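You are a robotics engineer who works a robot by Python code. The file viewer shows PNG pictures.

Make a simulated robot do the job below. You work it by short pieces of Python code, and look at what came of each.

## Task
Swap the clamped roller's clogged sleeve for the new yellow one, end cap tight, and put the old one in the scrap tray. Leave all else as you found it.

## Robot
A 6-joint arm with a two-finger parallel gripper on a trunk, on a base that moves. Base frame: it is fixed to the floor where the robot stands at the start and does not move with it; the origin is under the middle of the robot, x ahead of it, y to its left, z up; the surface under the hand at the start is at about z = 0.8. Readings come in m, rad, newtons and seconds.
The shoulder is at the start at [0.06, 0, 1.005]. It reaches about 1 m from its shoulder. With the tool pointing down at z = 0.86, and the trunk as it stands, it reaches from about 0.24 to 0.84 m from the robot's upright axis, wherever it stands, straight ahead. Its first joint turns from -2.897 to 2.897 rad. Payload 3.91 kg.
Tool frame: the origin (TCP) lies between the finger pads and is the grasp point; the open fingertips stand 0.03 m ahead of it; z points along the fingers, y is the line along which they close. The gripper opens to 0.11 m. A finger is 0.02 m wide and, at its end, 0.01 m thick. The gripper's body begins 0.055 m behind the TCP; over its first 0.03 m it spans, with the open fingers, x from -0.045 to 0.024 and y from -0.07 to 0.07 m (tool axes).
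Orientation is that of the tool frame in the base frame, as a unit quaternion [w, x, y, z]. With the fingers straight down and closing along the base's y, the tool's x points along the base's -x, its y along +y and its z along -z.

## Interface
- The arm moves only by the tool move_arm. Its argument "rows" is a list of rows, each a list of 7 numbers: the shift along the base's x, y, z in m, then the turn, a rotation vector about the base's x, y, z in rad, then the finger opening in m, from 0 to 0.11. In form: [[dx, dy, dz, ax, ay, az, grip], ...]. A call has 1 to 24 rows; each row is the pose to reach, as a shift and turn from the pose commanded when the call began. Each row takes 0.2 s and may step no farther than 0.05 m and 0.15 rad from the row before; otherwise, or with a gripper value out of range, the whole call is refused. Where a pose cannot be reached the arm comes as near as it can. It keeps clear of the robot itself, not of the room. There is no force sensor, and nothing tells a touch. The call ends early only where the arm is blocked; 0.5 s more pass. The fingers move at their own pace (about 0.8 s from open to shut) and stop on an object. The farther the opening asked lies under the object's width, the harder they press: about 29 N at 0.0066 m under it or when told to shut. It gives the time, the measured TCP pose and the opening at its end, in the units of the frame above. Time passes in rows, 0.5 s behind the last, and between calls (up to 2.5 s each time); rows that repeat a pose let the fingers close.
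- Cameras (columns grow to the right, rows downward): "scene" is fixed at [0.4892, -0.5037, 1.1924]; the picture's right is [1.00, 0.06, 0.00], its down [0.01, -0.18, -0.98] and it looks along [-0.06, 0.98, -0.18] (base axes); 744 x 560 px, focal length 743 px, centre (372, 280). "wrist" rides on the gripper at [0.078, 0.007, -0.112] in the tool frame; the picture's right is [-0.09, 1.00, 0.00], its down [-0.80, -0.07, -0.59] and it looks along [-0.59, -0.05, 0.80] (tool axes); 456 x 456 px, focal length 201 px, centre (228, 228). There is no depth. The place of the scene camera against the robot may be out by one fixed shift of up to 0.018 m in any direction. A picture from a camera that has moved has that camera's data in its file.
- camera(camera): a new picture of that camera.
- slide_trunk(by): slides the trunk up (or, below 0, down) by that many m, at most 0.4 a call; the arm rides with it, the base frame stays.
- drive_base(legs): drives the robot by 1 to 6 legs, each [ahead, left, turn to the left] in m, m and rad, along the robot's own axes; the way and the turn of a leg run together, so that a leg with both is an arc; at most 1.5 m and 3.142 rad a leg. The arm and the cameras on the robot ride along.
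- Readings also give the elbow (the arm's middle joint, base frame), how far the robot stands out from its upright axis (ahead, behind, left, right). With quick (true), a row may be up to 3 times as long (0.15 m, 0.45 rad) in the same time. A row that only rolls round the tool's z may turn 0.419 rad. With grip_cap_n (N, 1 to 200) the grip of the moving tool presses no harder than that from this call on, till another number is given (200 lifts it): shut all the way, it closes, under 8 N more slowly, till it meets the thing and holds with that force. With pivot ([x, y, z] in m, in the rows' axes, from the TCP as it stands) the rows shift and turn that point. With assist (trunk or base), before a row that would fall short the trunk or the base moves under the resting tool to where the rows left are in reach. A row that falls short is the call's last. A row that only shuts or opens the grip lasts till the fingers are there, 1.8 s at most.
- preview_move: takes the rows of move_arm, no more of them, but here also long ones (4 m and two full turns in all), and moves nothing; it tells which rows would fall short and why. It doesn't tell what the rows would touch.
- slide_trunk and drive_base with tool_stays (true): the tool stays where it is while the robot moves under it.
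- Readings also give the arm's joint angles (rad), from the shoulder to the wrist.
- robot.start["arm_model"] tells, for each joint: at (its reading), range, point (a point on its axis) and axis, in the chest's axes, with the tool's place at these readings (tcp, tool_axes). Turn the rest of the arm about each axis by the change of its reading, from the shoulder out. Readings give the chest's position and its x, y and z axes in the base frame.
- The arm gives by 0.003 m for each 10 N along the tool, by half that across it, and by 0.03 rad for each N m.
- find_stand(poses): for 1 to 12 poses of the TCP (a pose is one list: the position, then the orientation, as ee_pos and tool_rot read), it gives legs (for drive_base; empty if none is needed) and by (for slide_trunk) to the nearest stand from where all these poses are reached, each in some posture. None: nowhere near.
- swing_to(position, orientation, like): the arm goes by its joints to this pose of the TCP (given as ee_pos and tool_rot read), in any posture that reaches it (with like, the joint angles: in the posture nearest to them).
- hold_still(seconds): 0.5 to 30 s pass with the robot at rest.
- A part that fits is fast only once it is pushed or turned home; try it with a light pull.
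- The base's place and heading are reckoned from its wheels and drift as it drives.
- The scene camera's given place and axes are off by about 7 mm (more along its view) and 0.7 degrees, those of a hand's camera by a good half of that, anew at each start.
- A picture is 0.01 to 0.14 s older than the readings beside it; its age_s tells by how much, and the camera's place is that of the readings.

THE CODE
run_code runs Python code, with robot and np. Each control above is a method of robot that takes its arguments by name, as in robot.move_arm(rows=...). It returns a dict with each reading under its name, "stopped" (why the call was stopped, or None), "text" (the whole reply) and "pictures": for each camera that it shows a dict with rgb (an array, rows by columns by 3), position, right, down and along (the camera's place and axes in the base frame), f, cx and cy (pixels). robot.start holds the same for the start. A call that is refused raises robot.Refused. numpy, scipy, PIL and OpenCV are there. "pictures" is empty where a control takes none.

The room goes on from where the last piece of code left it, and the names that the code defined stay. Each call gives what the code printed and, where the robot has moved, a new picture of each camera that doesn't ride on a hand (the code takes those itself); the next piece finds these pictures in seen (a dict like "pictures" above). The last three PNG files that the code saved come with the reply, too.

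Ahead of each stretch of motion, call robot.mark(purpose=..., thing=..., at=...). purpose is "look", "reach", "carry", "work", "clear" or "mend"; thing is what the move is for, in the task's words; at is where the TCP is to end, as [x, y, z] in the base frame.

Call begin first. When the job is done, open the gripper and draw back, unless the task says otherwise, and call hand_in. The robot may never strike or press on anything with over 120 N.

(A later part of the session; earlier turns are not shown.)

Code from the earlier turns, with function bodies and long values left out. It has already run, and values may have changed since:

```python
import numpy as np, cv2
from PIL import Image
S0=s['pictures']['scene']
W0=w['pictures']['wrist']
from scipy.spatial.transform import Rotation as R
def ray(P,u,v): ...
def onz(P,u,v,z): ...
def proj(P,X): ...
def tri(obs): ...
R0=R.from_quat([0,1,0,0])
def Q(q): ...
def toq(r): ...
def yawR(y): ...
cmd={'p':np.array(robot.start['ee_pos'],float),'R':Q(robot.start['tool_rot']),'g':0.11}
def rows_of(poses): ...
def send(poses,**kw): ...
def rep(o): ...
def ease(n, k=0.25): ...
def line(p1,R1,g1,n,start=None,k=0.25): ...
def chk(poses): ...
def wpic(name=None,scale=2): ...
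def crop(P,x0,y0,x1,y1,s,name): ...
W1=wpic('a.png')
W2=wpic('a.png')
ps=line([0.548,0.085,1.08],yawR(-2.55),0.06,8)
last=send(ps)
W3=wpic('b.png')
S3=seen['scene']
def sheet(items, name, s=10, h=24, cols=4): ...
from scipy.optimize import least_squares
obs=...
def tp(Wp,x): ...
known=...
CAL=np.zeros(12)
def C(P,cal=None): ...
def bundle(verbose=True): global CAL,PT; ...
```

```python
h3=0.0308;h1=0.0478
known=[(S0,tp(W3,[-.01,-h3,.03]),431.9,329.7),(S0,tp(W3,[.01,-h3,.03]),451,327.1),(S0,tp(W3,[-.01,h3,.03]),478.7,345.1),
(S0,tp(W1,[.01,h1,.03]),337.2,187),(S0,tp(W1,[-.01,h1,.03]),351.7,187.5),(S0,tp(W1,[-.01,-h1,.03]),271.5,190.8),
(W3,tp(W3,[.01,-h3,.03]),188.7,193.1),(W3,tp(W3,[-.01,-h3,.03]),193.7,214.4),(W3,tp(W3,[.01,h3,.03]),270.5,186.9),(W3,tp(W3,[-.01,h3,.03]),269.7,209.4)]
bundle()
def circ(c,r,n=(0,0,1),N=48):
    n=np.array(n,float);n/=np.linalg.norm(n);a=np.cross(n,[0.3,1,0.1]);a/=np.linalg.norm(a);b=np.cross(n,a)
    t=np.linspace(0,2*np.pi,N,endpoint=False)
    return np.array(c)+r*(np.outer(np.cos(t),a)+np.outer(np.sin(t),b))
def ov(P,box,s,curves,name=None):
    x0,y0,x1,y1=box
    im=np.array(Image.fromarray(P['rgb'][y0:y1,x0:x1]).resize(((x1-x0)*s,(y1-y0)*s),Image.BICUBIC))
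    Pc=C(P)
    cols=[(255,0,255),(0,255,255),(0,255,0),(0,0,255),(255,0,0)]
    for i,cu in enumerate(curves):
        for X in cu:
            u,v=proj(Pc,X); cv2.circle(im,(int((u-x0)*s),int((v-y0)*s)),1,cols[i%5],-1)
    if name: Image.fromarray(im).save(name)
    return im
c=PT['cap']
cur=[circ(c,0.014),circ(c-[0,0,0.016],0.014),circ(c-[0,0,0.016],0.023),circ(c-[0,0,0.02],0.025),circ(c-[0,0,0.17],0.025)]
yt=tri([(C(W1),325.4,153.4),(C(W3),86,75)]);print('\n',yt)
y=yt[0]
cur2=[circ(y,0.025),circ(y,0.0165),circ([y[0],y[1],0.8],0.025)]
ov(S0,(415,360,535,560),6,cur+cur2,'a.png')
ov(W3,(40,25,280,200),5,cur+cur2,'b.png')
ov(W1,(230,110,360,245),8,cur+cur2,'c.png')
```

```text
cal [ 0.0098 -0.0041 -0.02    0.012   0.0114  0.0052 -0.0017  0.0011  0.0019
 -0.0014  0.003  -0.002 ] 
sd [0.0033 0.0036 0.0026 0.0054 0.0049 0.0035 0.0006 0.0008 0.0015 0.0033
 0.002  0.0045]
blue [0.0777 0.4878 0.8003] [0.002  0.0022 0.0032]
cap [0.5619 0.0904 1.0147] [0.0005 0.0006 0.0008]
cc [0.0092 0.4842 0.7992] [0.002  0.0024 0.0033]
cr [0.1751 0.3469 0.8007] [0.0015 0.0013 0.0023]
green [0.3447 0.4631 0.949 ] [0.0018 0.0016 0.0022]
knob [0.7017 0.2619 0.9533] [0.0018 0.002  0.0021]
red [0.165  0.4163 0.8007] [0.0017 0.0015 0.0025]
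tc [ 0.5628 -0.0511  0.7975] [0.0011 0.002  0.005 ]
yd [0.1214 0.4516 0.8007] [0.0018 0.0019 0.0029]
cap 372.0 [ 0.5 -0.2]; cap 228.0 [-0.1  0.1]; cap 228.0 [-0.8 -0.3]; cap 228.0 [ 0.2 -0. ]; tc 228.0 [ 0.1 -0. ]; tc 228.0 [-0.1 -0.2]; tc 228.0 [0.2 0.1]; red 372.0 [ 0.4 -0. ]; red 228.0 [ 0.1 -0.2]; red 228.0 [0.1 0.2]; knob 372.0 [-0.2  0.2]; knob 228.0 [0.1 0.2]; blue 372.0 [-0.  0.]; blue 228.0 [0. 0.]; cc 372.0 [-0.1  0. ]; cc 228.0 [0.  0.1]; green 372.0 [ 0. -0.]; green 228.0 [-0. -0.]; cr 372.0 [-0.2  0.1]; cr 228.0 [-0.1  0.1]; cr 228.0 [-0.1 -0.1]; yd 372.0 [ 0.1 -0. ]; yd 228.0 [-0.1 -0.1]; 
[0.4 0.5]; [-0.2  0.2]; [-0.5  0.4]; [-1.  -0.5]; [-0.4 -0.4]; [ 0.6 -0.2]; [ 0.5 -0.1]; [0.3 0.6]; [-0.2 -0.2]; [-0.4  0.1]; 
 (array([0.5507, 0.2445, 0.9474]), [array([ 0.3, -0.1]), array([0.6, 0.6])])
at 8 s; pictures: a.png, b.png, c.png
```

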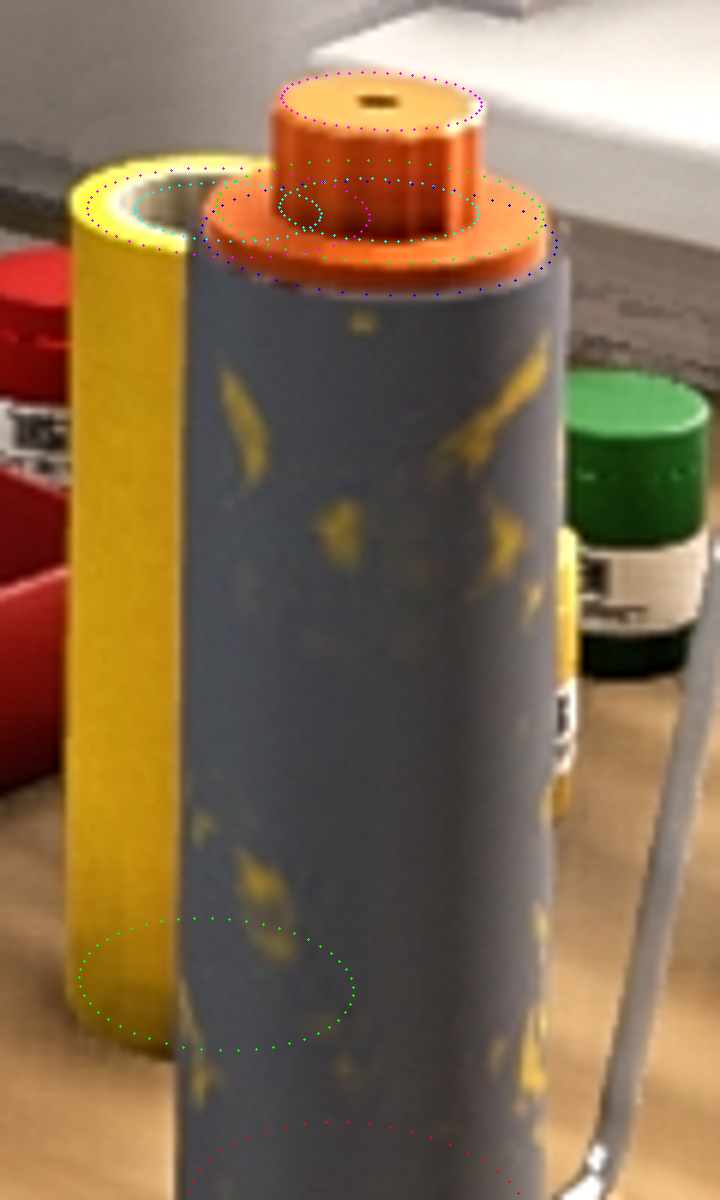

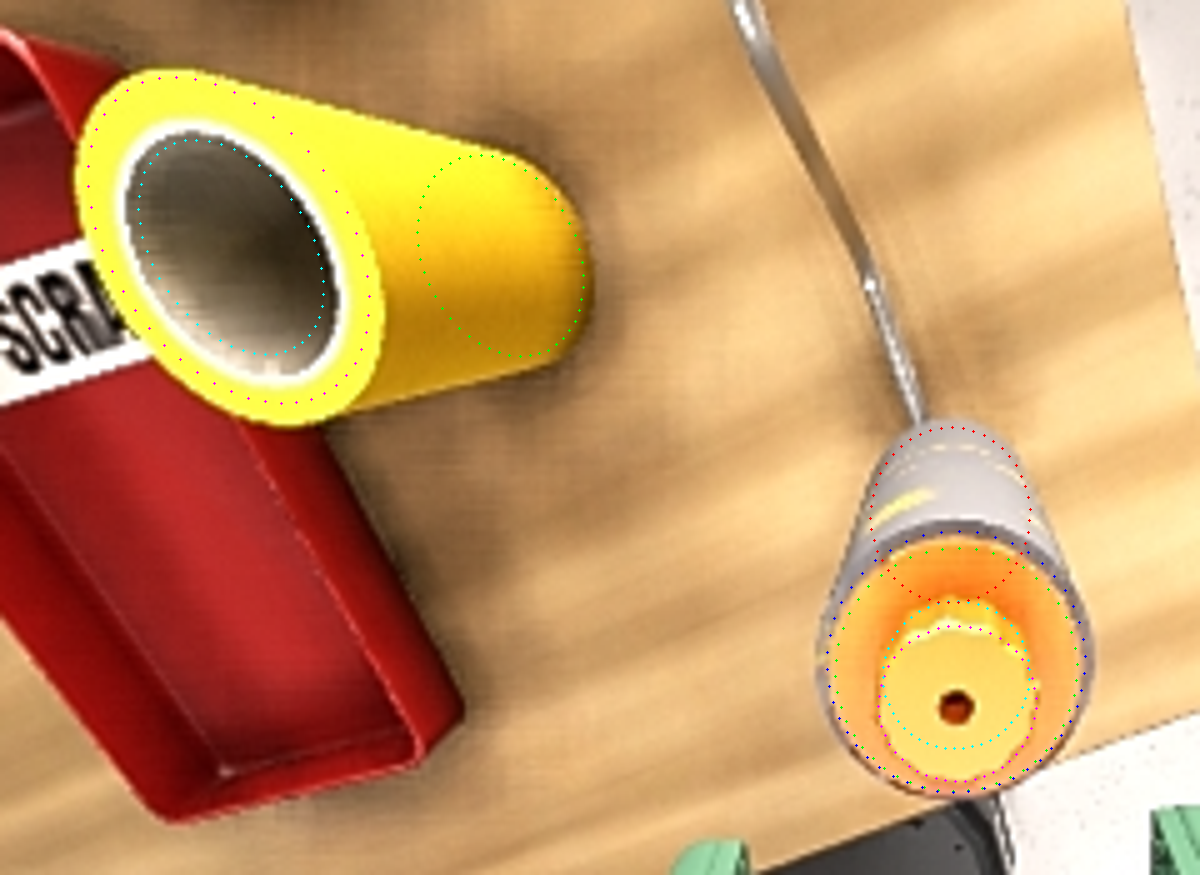

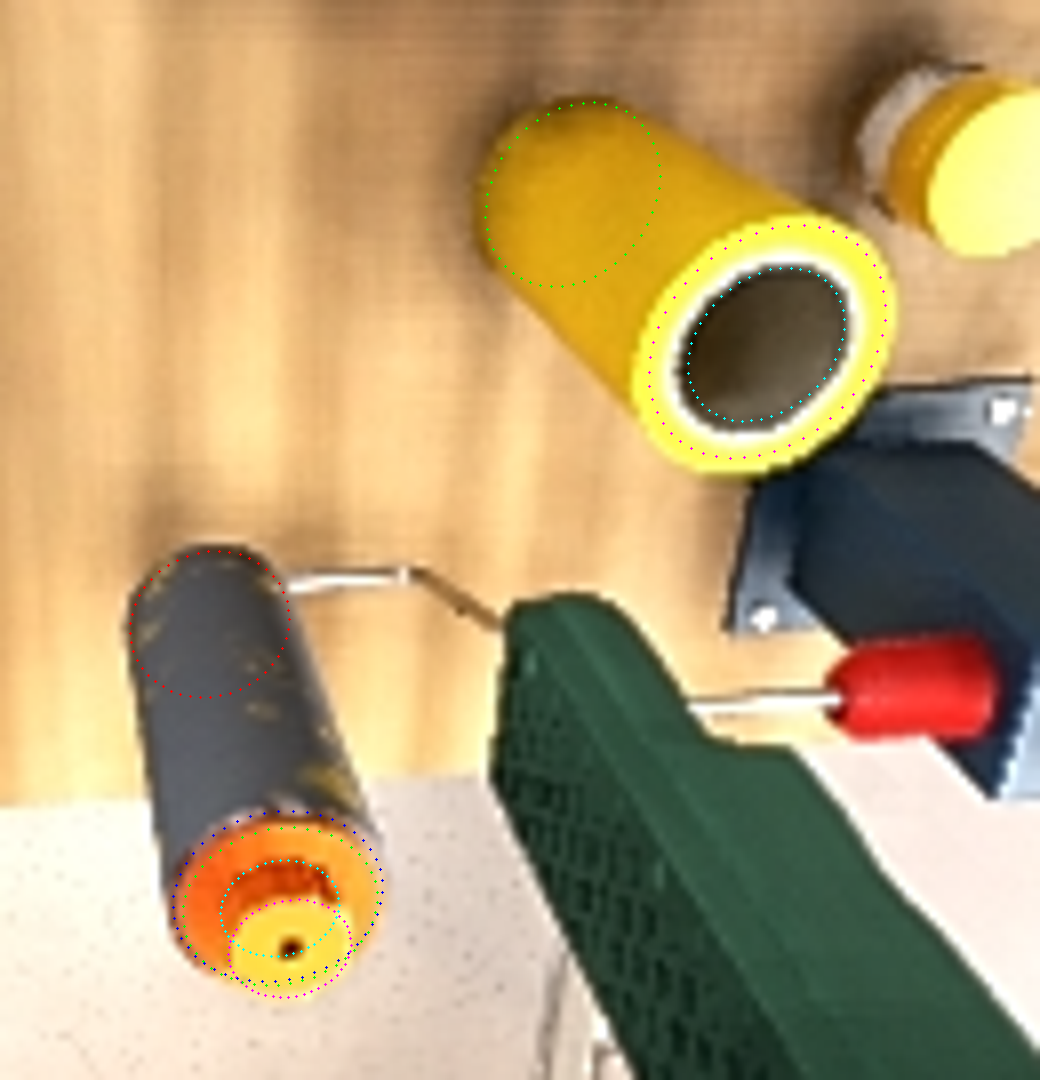

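```python
# my record of the commanded pose began from a noisy reading: correct it by the steady offset seen
cmd['p']=cmd['p']+np.array([0.0003,-0.001,0.0017])
cmd['R']=cmd['R']*Q(robot.start['tool_rot']).inv()*R0
AX=np.array([0.5619,0.0904]); ZG=1.0320
robot.mark(purpose='reach',thing='end cap',at=[*AX,ZG])
a=line([*AX,ZG],yawR(-2.55),0.046,7)
p0=cmd['p'].copy()
ps=[]
for i,(p,r,g) in enumerate(a):
    s=min(1,(i+1)/4); s=s*s*(3-2*s)
    ps.append((np.r_[p0[:2]+(AX-p0[:2])*s,p[2]],r,g))
chk(ps)
last=send(ps); W4=wpic()
S4=robot.camera(camera='scene')['pictures']['scene']
crop(W4,160,130,310,270,6,'a.png'); crop(S4,420,330,540,430,8,'b.png')
```

```text
rows 7 max step 0.0101 0.0
t 10.3 p [0.563, 0.0912, 1.0323] dp [0.0011 0.0008 0.0003] drot [ 0.     -0.      0.0032] w 0.0463 j [-0.307, 0.543, 0.0, 1.351, 0.0, 1.246, 2.854]
at 10 s; pictures: scene, a.png, b.png
```

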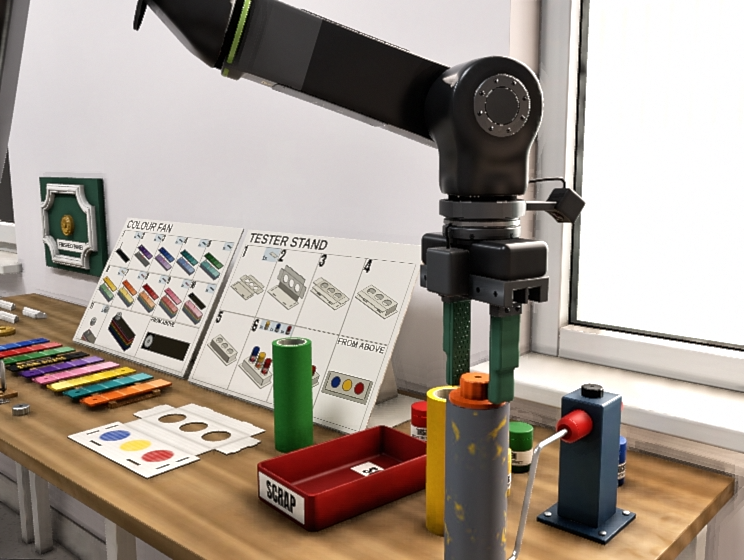

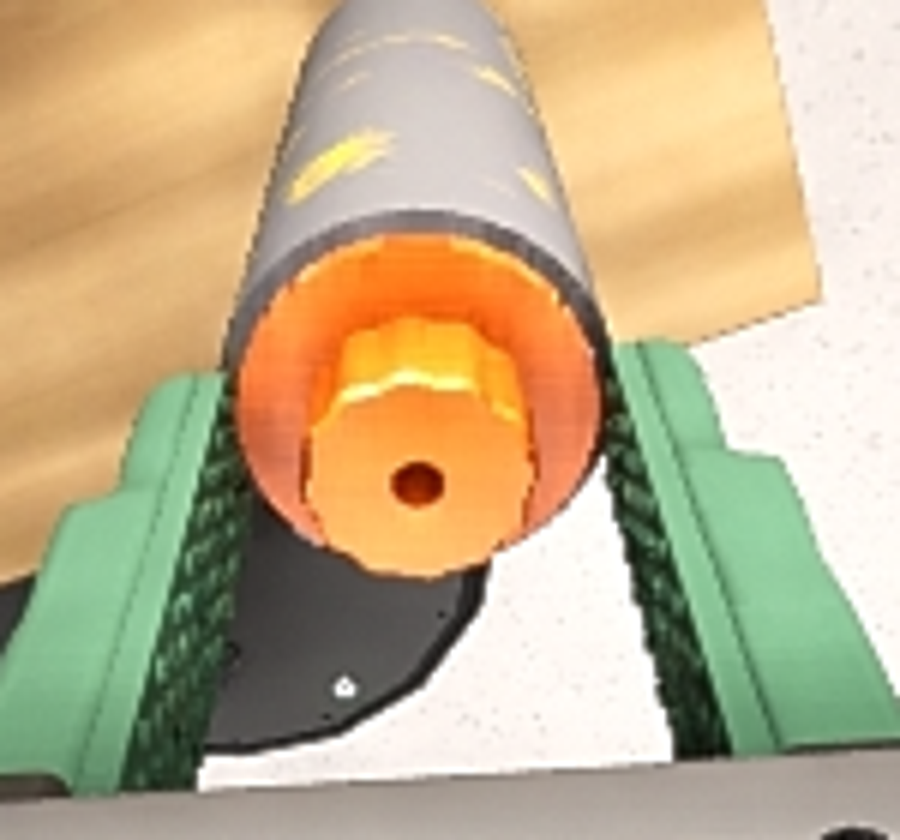

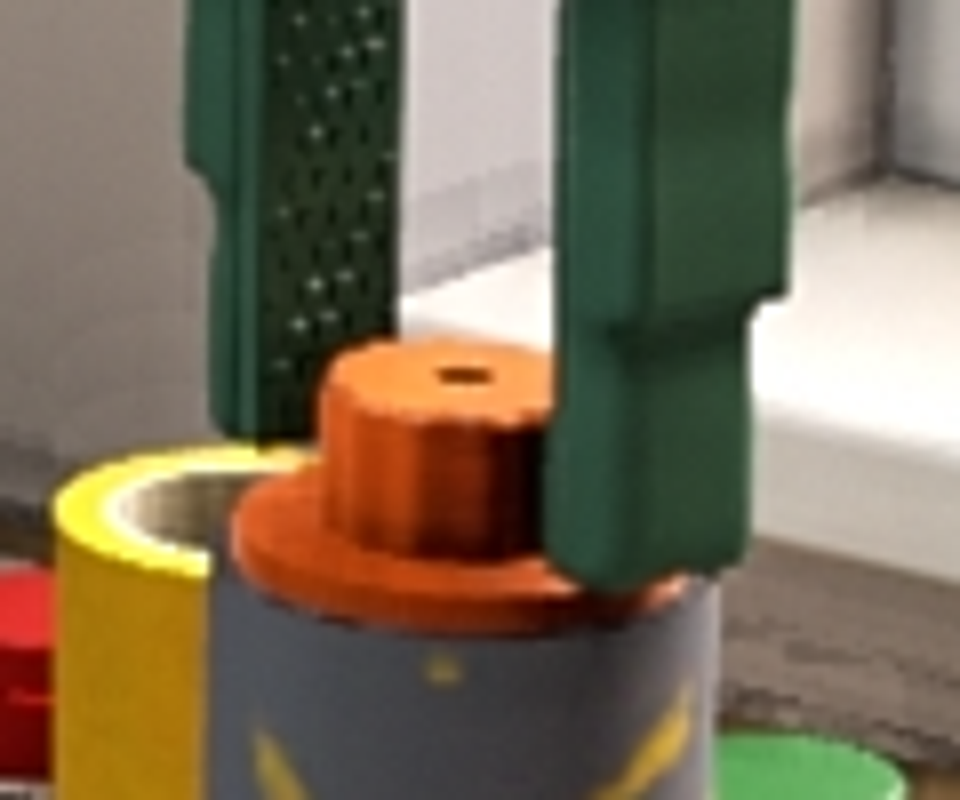

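```python
obs.append(('cap',W4,229.8,210.8)); obs.append(('tc',W4,160+820/6,130+300/6))
bundle(False)
X=onz(C(W4),229.8,210.8,PT['cap'][2]); print(X, 'in tool',W4['R'].inv().apply(X-W4['ee']))
h=0.0239
print([proj(C(W4),tp(W4,x)) for x in ([.01,-h,.03],[.01,h,.03])], (160+224/6,130+376/6),(160+612/6,130+345/6))
print([ (proj(C(S4),tp(W4,x))-[420,330])*8 for x in ([-.01,-h,.03],[-.01,h,.03],[.01,-h,.03])])
```

```text
cal [ 0.009  -0.0041 -0.0202  0.0119  0.0126  0.0048 -0.0018  0.001   0.0021
 -0.002   0.0028 -0.0005] 
sd [0.0032 0.0035 0.0026 0.0053 0.0046 0.0035 0.0006 0.0007 0.0013 0.0028
 0.0018 0.004 ]
blue [0.0783 0.4881 0.8001] [0.0016 0.002  0.0031]
cap [0.562  0.0901 1.0147] [0.0005 0.0005 0.0007]
cc [0.0097 0.4846 0.7989] [0.0016 0.0022 0.0032]
cr [0.1755 0.347  0.8005] [0.0013 0.0013 0.0022]
green [0.3452 0.4629 0.949 ] [0.0017 0.0015 0.0021]
knob [0.702  0.2615 0.9534] [0.0017 0.0016 0.002 ]
red [0.1655 0.4164 0.8005] [0.0015 0.0014 0.0024]
tc [ 0.5625 -0.0506  0.7989] [0.0008 0.0016 0.0037]
yd [0.122  0.4518 0.8005] [0.0015 0.0018 0.0028]
[0.562  0.09   1.0147] in tool [-0.0015  0.0005  0.0176]
[array([196.5591, 191.7989]), array([259.5184, 186.7337])] (197.33333333333334, 192.66666666666666) (262.0, 187.5)
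[array([262.3595, 441.5178]), array([548.9449, 561.9062]), array([405.9444, 412.4602])]
at 10 s; pictures: none, as the robot has not moved
```

```python
robot.mark(purpose='work',thing='end cap',at=[*AX,ZG+0.003])
last=send([(cmd['p'],cmd['R'],0.0)])
W5=wpic(); S5=robot.camera(camera='scene')['pictures']['scene']
def twist(y0,y1,z0,z1,n,g=0.0,k=0.15):
    return [(np.r_[cmd['p'][:2],z0+(z1-z0)*s],yawR(y0+(y1-y0)*s),g) for s in ease(n,k)]
ps=twist(-2.55,3.05,ZG,ZG+0.003,20); chk(ps)
try:
    last=send(ps)
    W6=wpic(); S6=robot.camera(camera='scene')['pictures']['scene']
    a=np.hstack([ov(P,(420,340,540,440),6,[]) for P in (S5,S6)]); Image.fromarray(a).save('a.png')
    a=np.hstack([ov(P,(170,130,290,260),6,[]) for P in (W5,W6)]); Image.fromarray(a).save('b.png')
except robot.Refused as e: print('refused',e)
```

```text
t 11.1 p [0.5625, 0.0916, 1.0323] dp [0.0006 0.0012 0.0003] drot [ 0.     -0.      0.0032] w 0.0282 j [-0.307, 0.543, 0.0, 1.351, 0.0, 1.248, 2.854]
rows 20 max step 0.0002 0.314
t 15.4 p [0.5624, 0.0916, 1.032] dp [ 0.0005  0.0012 -0.003 ] drot [-0.0039  0.0022 -0.0024] w 0.0282 j [-0.307, 0.543, 0.0, 1.347, -0.002, 1.255, -2.74]
at 15 s; pictures: scene, a.png, b.png
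```

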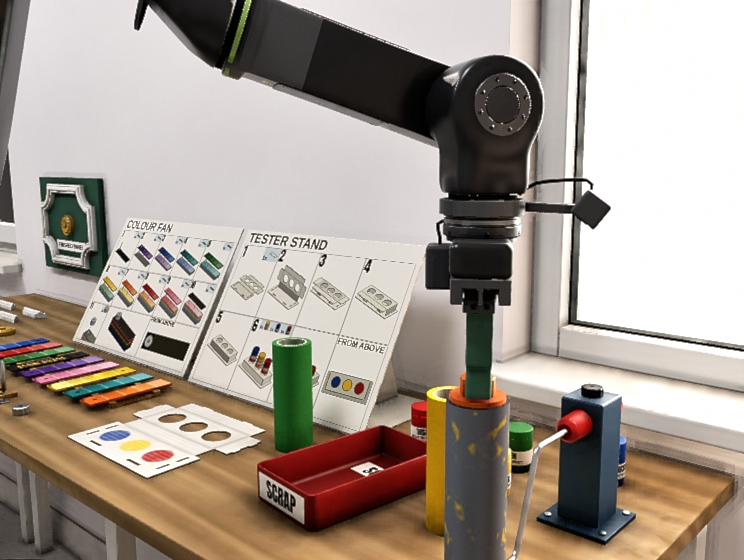

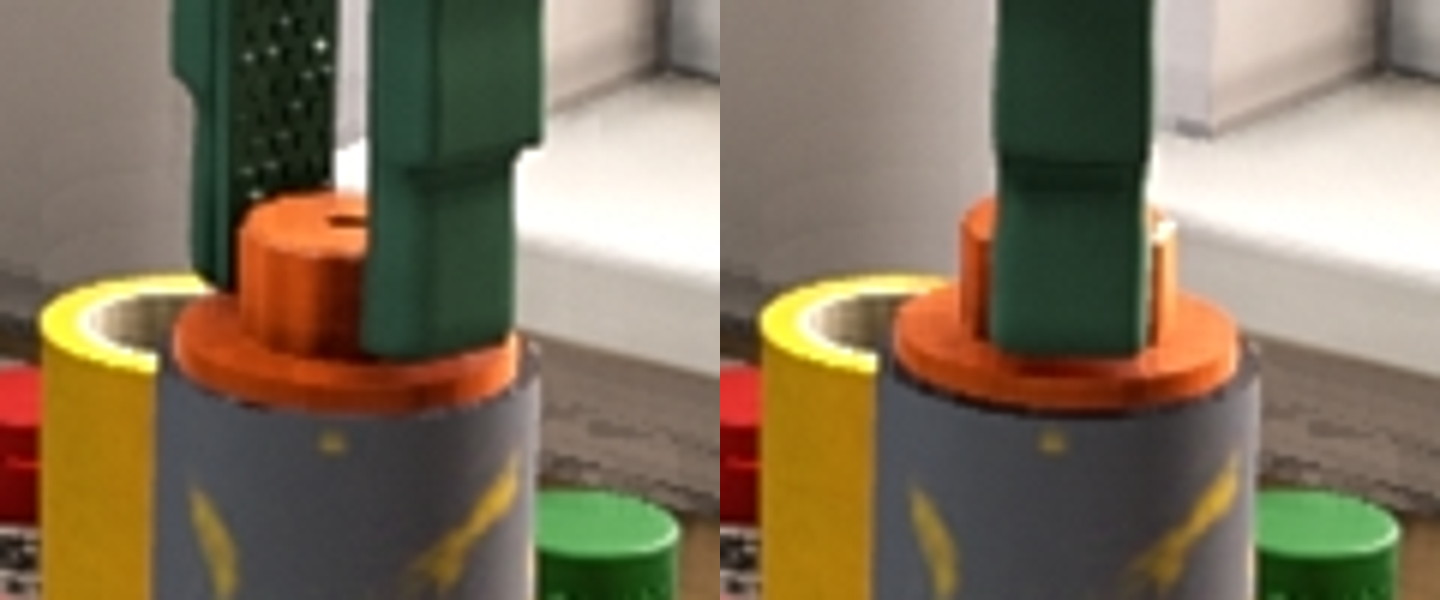

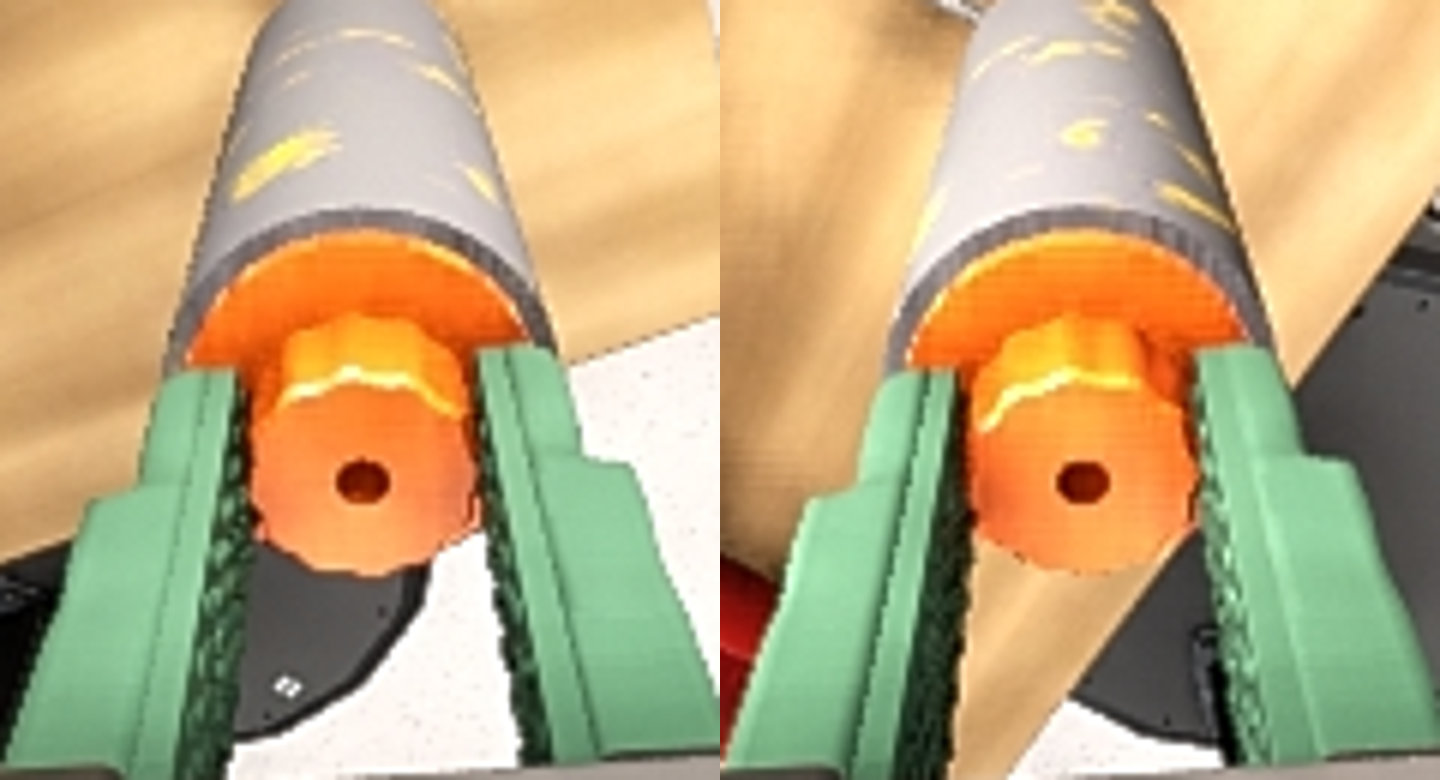

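```python
print(last['text'])
a=np.vstack([ov(P,(440,368,520,418),14,[]) for P in (S0,S6)]); Image.fromarray(a).save('a.png')
def orange(P):
    im=P['rgb'].astype(float); return im[...,0]-im[...,2]
for P in (S0,S3,S5,S6):
    print(np.round(orange(P)[400:412,462:470].mean(1)), np.round(P['rgb'][400:412,462:470,0].mean(1)))
a=np.hstack([ov(P,(200,160,262,232),11,[]) for P in (W5,W6)]); Image.fromarray(a).save('b.png')
```

```text
time: 15.4
ee_pos: [0.5624, 0.0916, 1.032]
tool_rot: [0.002, 0.999, -0.047, -0.001]
width: 0.0282
joint angles: [-0.307, 0.543, 0.0, 1.347, -0.002, 1.255, -2.74]
elbow: [0.2306, 0.0559, 1.4006]
joints allow a turn about the tool's z of: [5.76, -0.175]
trunk travel left (down, up): [-0.42, 0.12]
robot x, y, heading: [0.0006, 0.0009, -0.002]
stands out: [0.666, 0.28, 0.28, 0.28]
chest position: [0.0004, -0.0002, 1.0044]
chest axes: [[1.0, 0.0, -0.0015], [0.0, 1.0, -0.0003], [0.0015, 0.0003, 1.0]]
[180. 184. 174. 152. 131. 117.  96.  62.  25.   4.  -3.  -4.] [205. 210. 201. 161. 132. 124. 115.  97.  90.  74.  65.  65.]
[186. 188. 178. 158. 136. 121. 100.  64.  26.   4.  -4.  -5.] [212. 216. 206. 166. 138. 130. 120.  99.  92.  76.  66.  66.]
[166. 170. 163. 149. 135. 124. 104.  68.  29.   4.  -4.  -4.] [177. 184. 178. 155. 139. 133. 123. 100.  85.  75.  69.  68.]
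[126. 130. 129. 128. 125. 112.  82.  43.  13.  -0.  -4.  -5.] [140. 139. 137. 137. 134. 129. 100.  52.  43.  68.  69.  67.]
at 15 s; pictures: a.png, b.png
```

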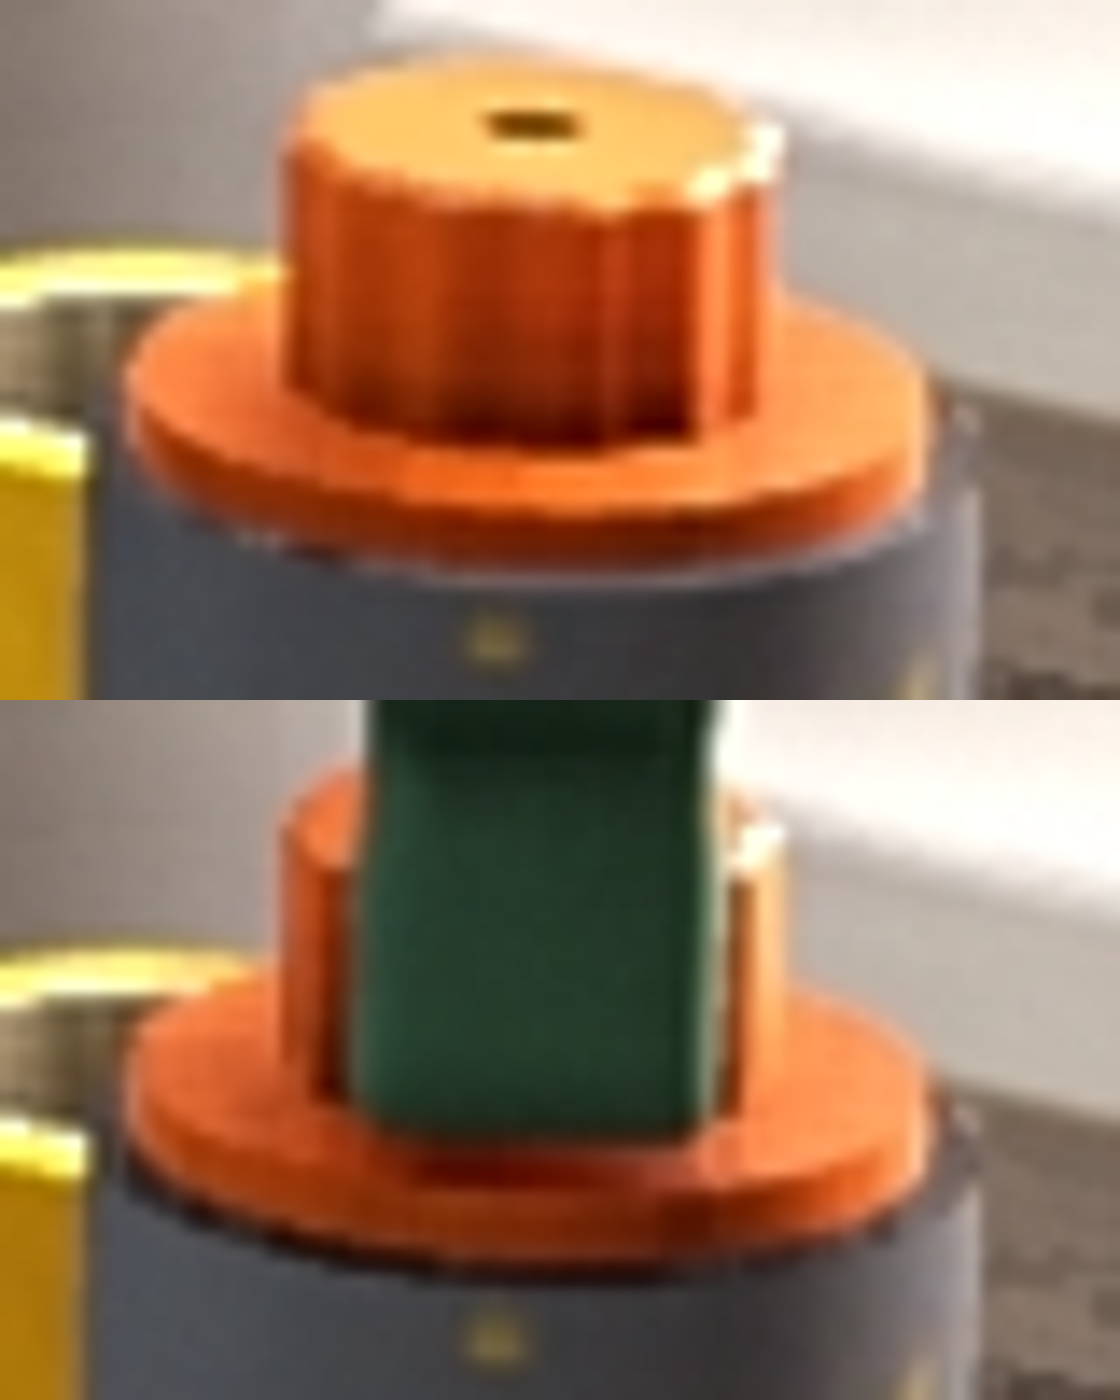

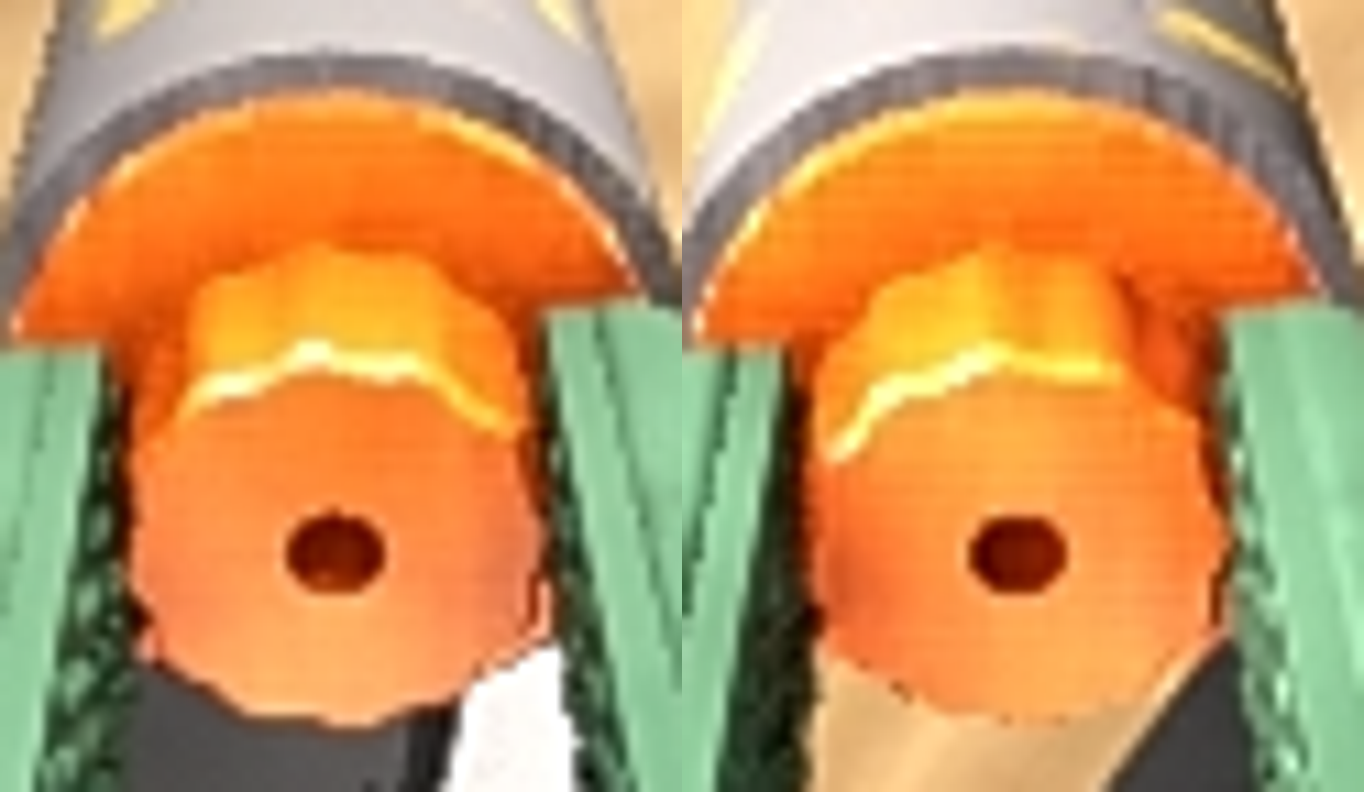

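```python
robot.mark(purpose='work',thing='end cap',at=[*AX,ZG+0.007])
last=send([(np.r_[AX,ZG+0.005],cmd['R'],0.0),(np.r_[AX,ZG+0.007],cmd['R'],0.0)])
W7=wpic(); S7=robot.camera(camera='scene')['pictures']['scene']
a=np.hstack([ov(P,(420,340,540,440),6,[]) for P in (S6,S7)]); Image.fromarray(a).save('a.png')
```

```text
t 16.0 p [0.5624, 0.0916, 1.032] dp [ 0.0005  0.0012 -0.007 ] drot [-0.0019  0.0021 -0.0024] w 0.0282 j [-0.307, 0.539, 0.0, 1.349, 0.0, 1.255, -2.74]
at 16 s; pictures: scene, a.png
```

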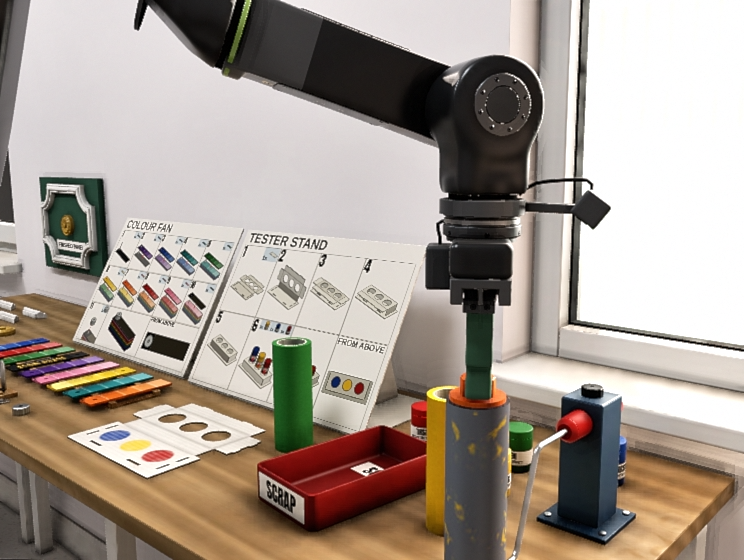

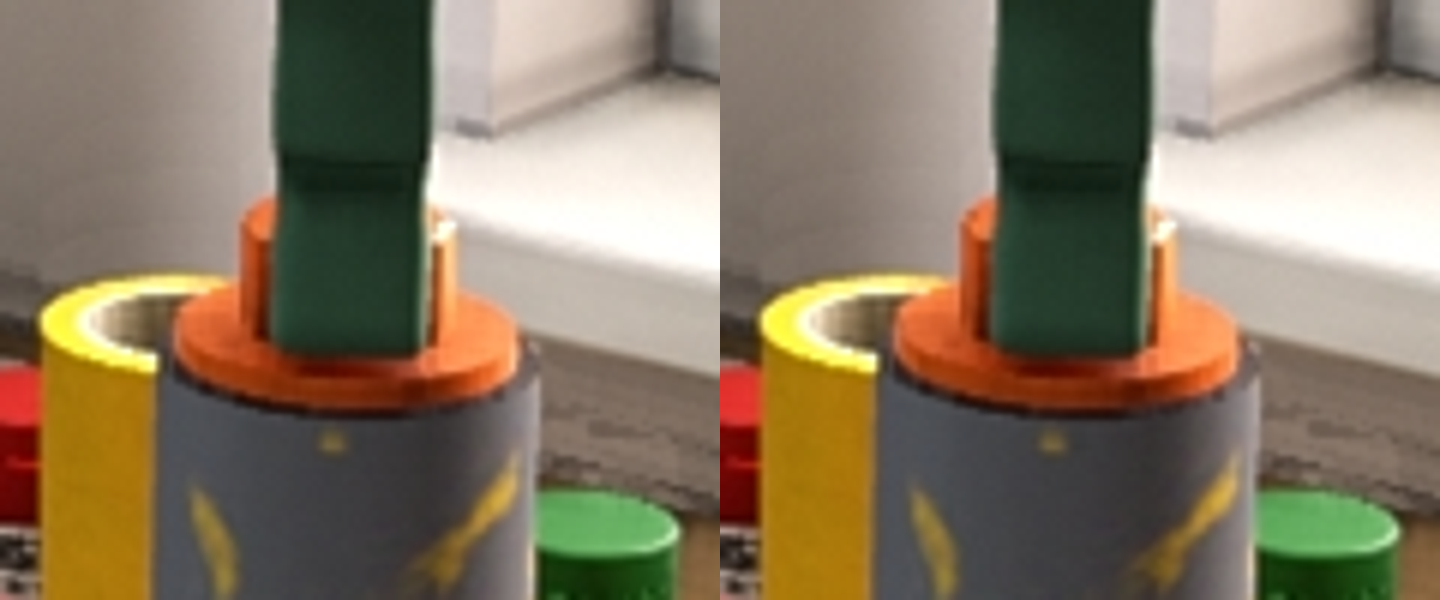

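```python
robot.mark(purpose='work',thing='end cap',at=[*AX,ZG+0.003])
AX=np.array([0.5621,0.0907])
ps=[(np.r_[AX,ZG],cmd['R'],0.0),(np.r_[AX,ZG],cmd['R'],0.044)]
cp=cmd['p'].copy(); 
back=[(np.r_[AX,ZG],yawR(3.05+(-2.55-3.05)*s),0.044) for s in ease(16,0.15)]
ps+=back+[(np.r_[AX,ZG],yawR(-2.55),0.0)]
chk(ps)
last=send(ps)
W8=wpic()
ps=twist(-2.55,0.55,ZG,ZG+0.004,11); chk(ps)
last=send(ps)
W9=wpic(); S9=robot.camera(camera='scene')['pictures']['scene']
a=np.hstack([ov(P,(420,340,540,440),6,[]) for P in (S7,S9)]); Image.fromarray(a).save('a.png')
a=np.hstack([ov(P,(170,130,290,260),6,[]) for P in (W8,W9)]); Image.fromarray(a).save('b.png')
```

```text
rows 19 max step 0.007 0.393
t 21.2 p [0.5626, 0.0919, 1.0317] dp [ 0.0005  0.0012 -0.0003] drot [-0.0012  0.0038 -0.0012] w 0.0286 j [-0.307, 0.545, 0.0, 1.346, 0.0, 1.255, 2.859]
rows 11 max step 0.0004 0.316
t 23.8 p [0.562, 0.0912, 1.0324] dp [-0.0001  0.0005 -0.0036] drot [-0.003   0.0033  0.003 ] w 0.0286 j [-0.309, 0.541, 0.0, 1.349, -0.003, 1.255, -0.243]
at 24 s; pictures: scene, a.png, b.png
```

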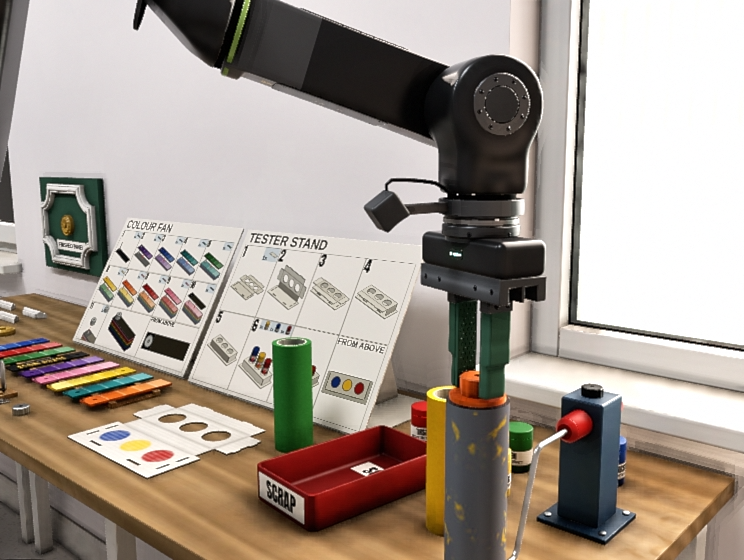

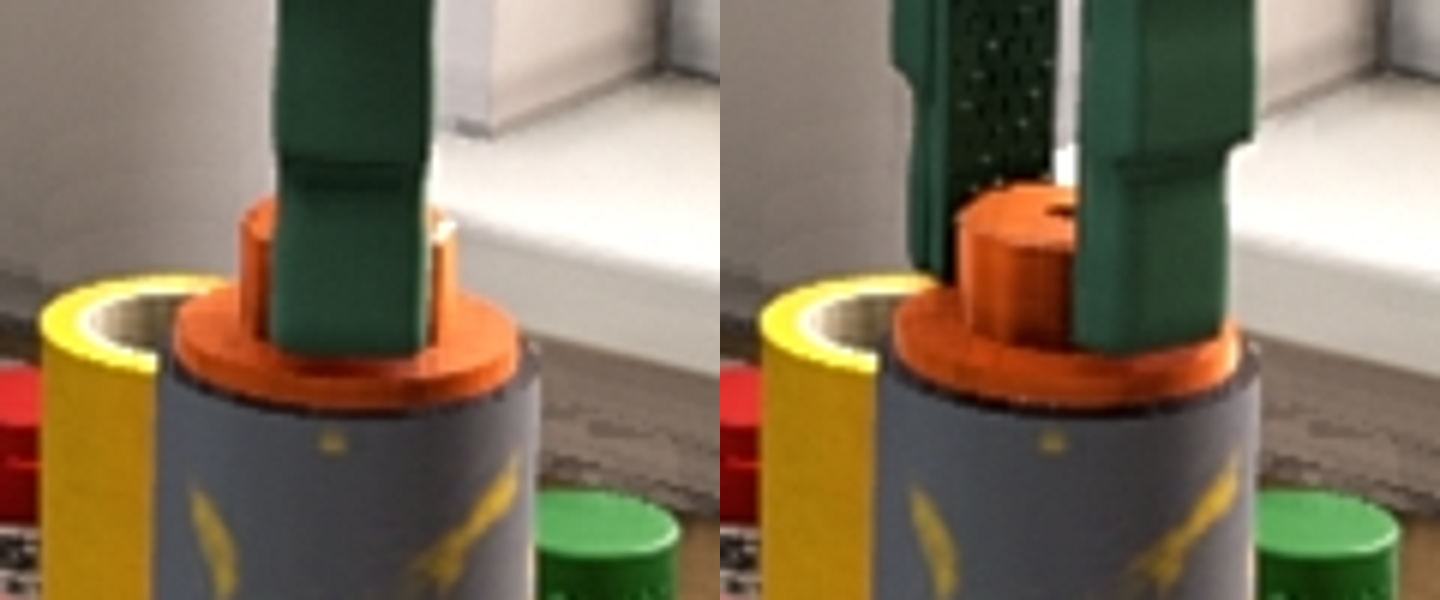

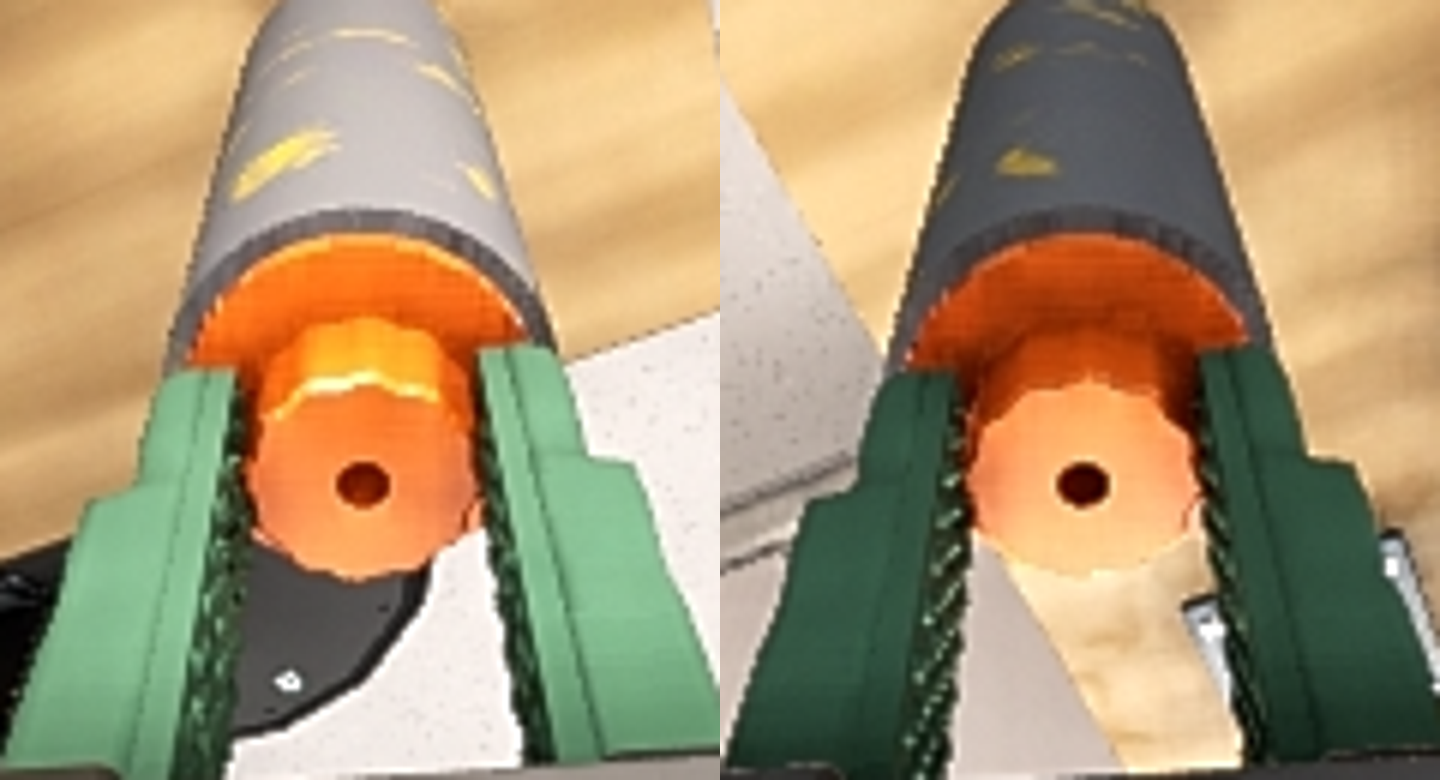

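```python
ps=twist(0.55,3.10,ZG+0.004,ZG+0.005,9); chk(ps)
last=send(ps)
W10=wpic(); S10=robot.camera(camera='scene')['pictures']['scene']
a=np.hstack([ov(P,(420,340,540,440),6,[]) for P in (S7,S10)]); Image.fromarray(a).save('a.png')
a=np.hstack([ov(P,(170,130,290,260),6,[]) for P in (W9,W10)]); Image.fromarray(a).save('b.png')
```

```text
rows 9 max step 0.0001 0.318
t 25.9 p [0.5629, 0.0913, 1.0324] dp [ 0.0008  0.0006 -0.0046] drot [-0.004   0.0001  0.0036] w 0.0286 j [-0.309, 0.539, 0.0, 1.349, -0.003, 1.251, -2.793]
at 26 s; pictures: scene, a.png, b.png
```

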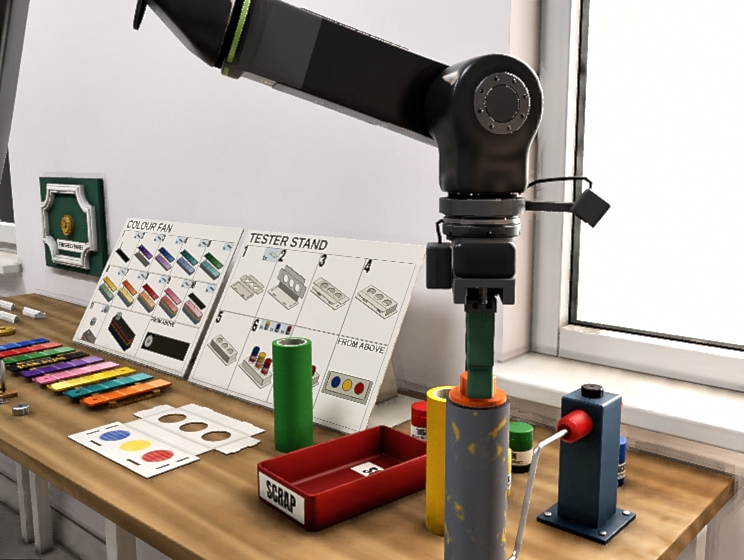

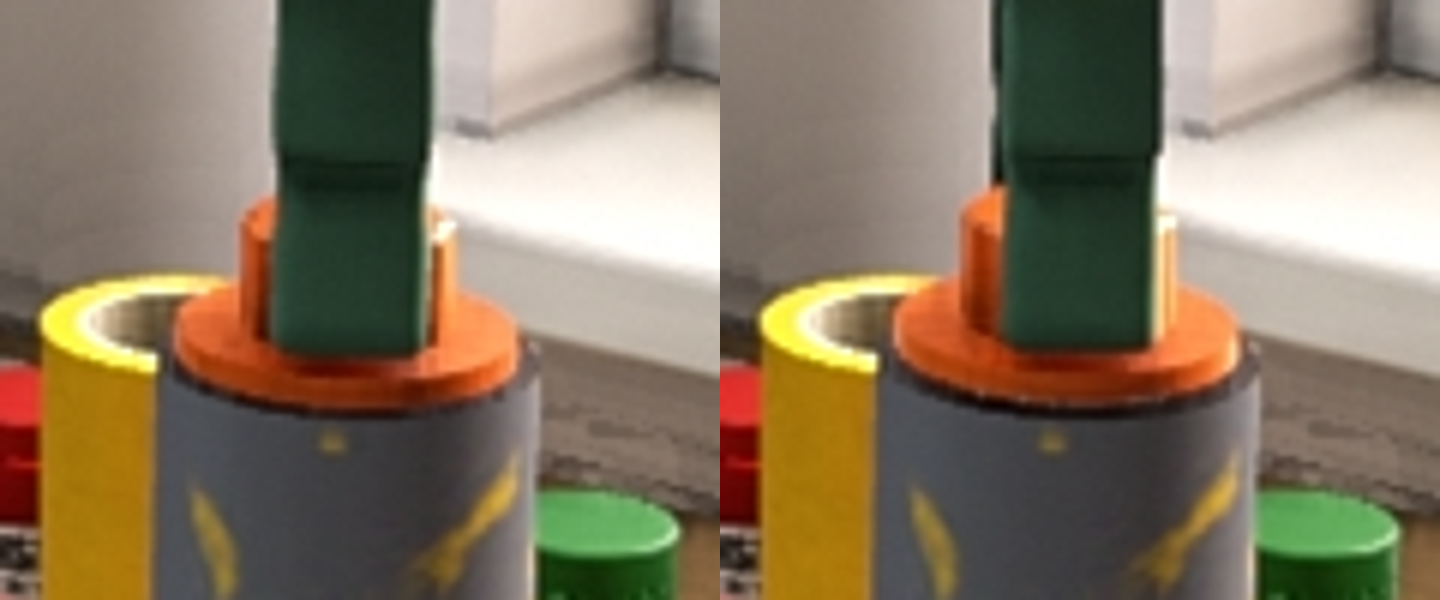

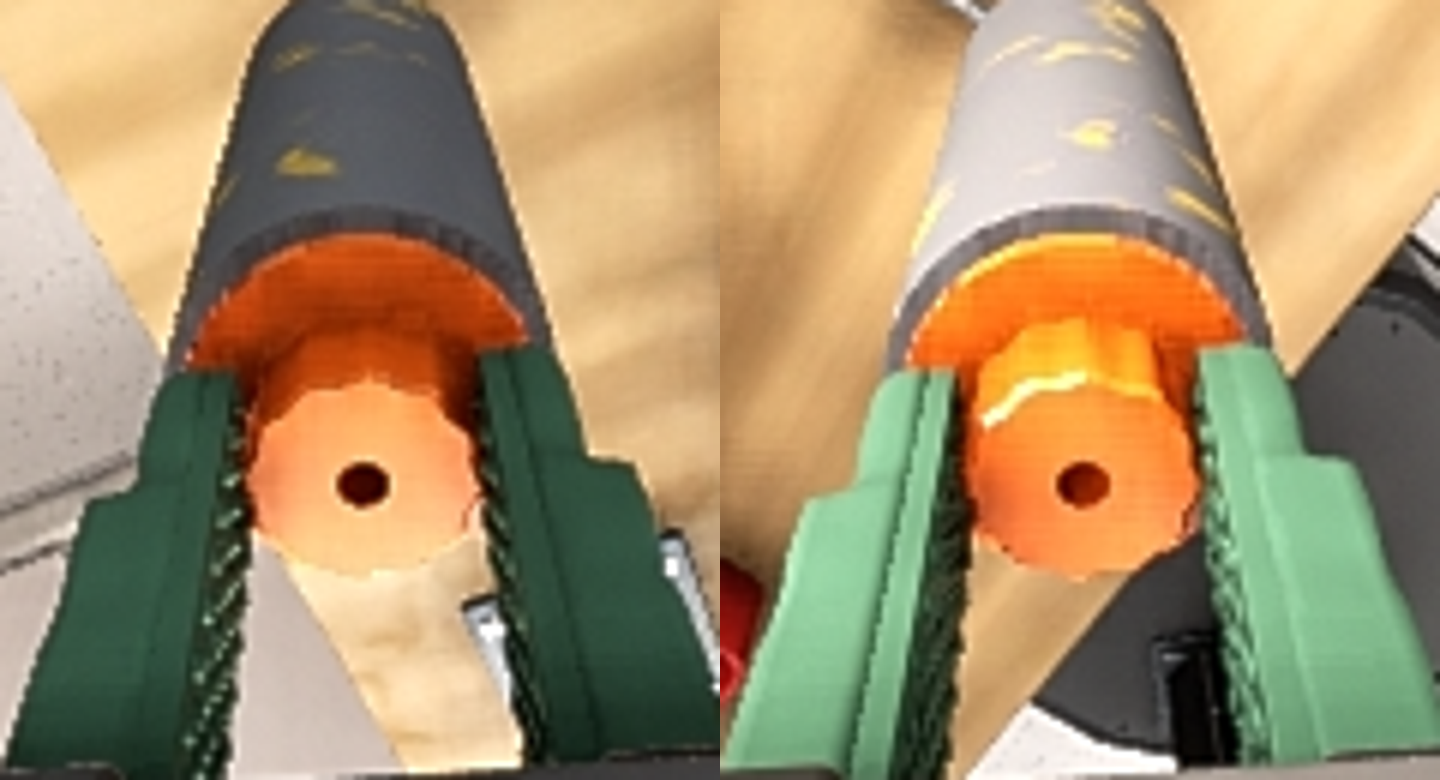

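```python
turned=5.6+5.65
def rewind(y1,z,n=16):
    y0=YAW
    ps=[(np.r_[AX,z],yawR(y0),0.0),(np.r_[AX,z],yawR(y0),0.044)]
    ps+=[(np.r_[AX,z],yawR(y0+(y1-y0)*s),0.044) for s in ease(n,0.15)]
    ps+=[(np.r_[AX,z],yawR(y1),0.0)]
    chk(ps); return ps
YAW=3.10
zz=ZG+0.0007
robot.mark(purpose='work',thing='end cap',at=[*AX,zz+0.005])
last=send(rewind(-2.55,zz)); YAW=-2.55
W11=wpic(); zgrip=last['ee_pos'][2]
for y1,z1,n in ((0.25,zz+0.0045,10),(3.10,zz+0.005,10)):
    ps=twist(YAW,y1,cmd['p'][2],z1,n); last=send(ps); turned+=y1-YAW; YAW=y1
    if last['ee_pos'][2]>z1-0.002: print('free'); break
print('turns',turned/2/np.pi)
W12=wpic(); S12=robot.camera(camera='scene')['pictures']['scene']
a=np.hstack([ov(P,(420,340,540,440),6,[]) for P in (S10,S12)]); Image.fromarray(a).save('a.png')
a=np.hstack([ov(P,(170,130,290,260),6,[]) for P in (W11,W12)]); Image.fromarray(a).save('b.png')
```

```text
rows 19 max step 0.0043 0.396
t 31.0 p [0.5629, 0.0915, 1.0323] dp [ 0.0008  0.0008 -0.0004] drot [-0.0031  0.0032 -0.0031] w 0.0289 j [-0.307, 0.543, 0.0, 1.346, 0.0, 1.255, 2.861]
t 33.6 p [0.5614, 0.0906, 1.0341] dp [-0.0007 -0.0001 -0.0031] drot [-0.0007  0.006   0.0047] w 0.0289 j [-0.307, 0.539, 0.0, 1.347, 0.0, 1.258, 0.052]
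t 35.9 p [0.5623, 0.091, 1.0337] dp [ 0.0002  0.0003 -0.004 ] drot [-0.002   0.002  -0.0024] w 0.0289 j [-0.309, 0.539, 0.0, 1.347, -0.003, 1.255, -2.789]
turns 2.6897185382530315
at 36 s; pictures: scene, a.png, b.png
```

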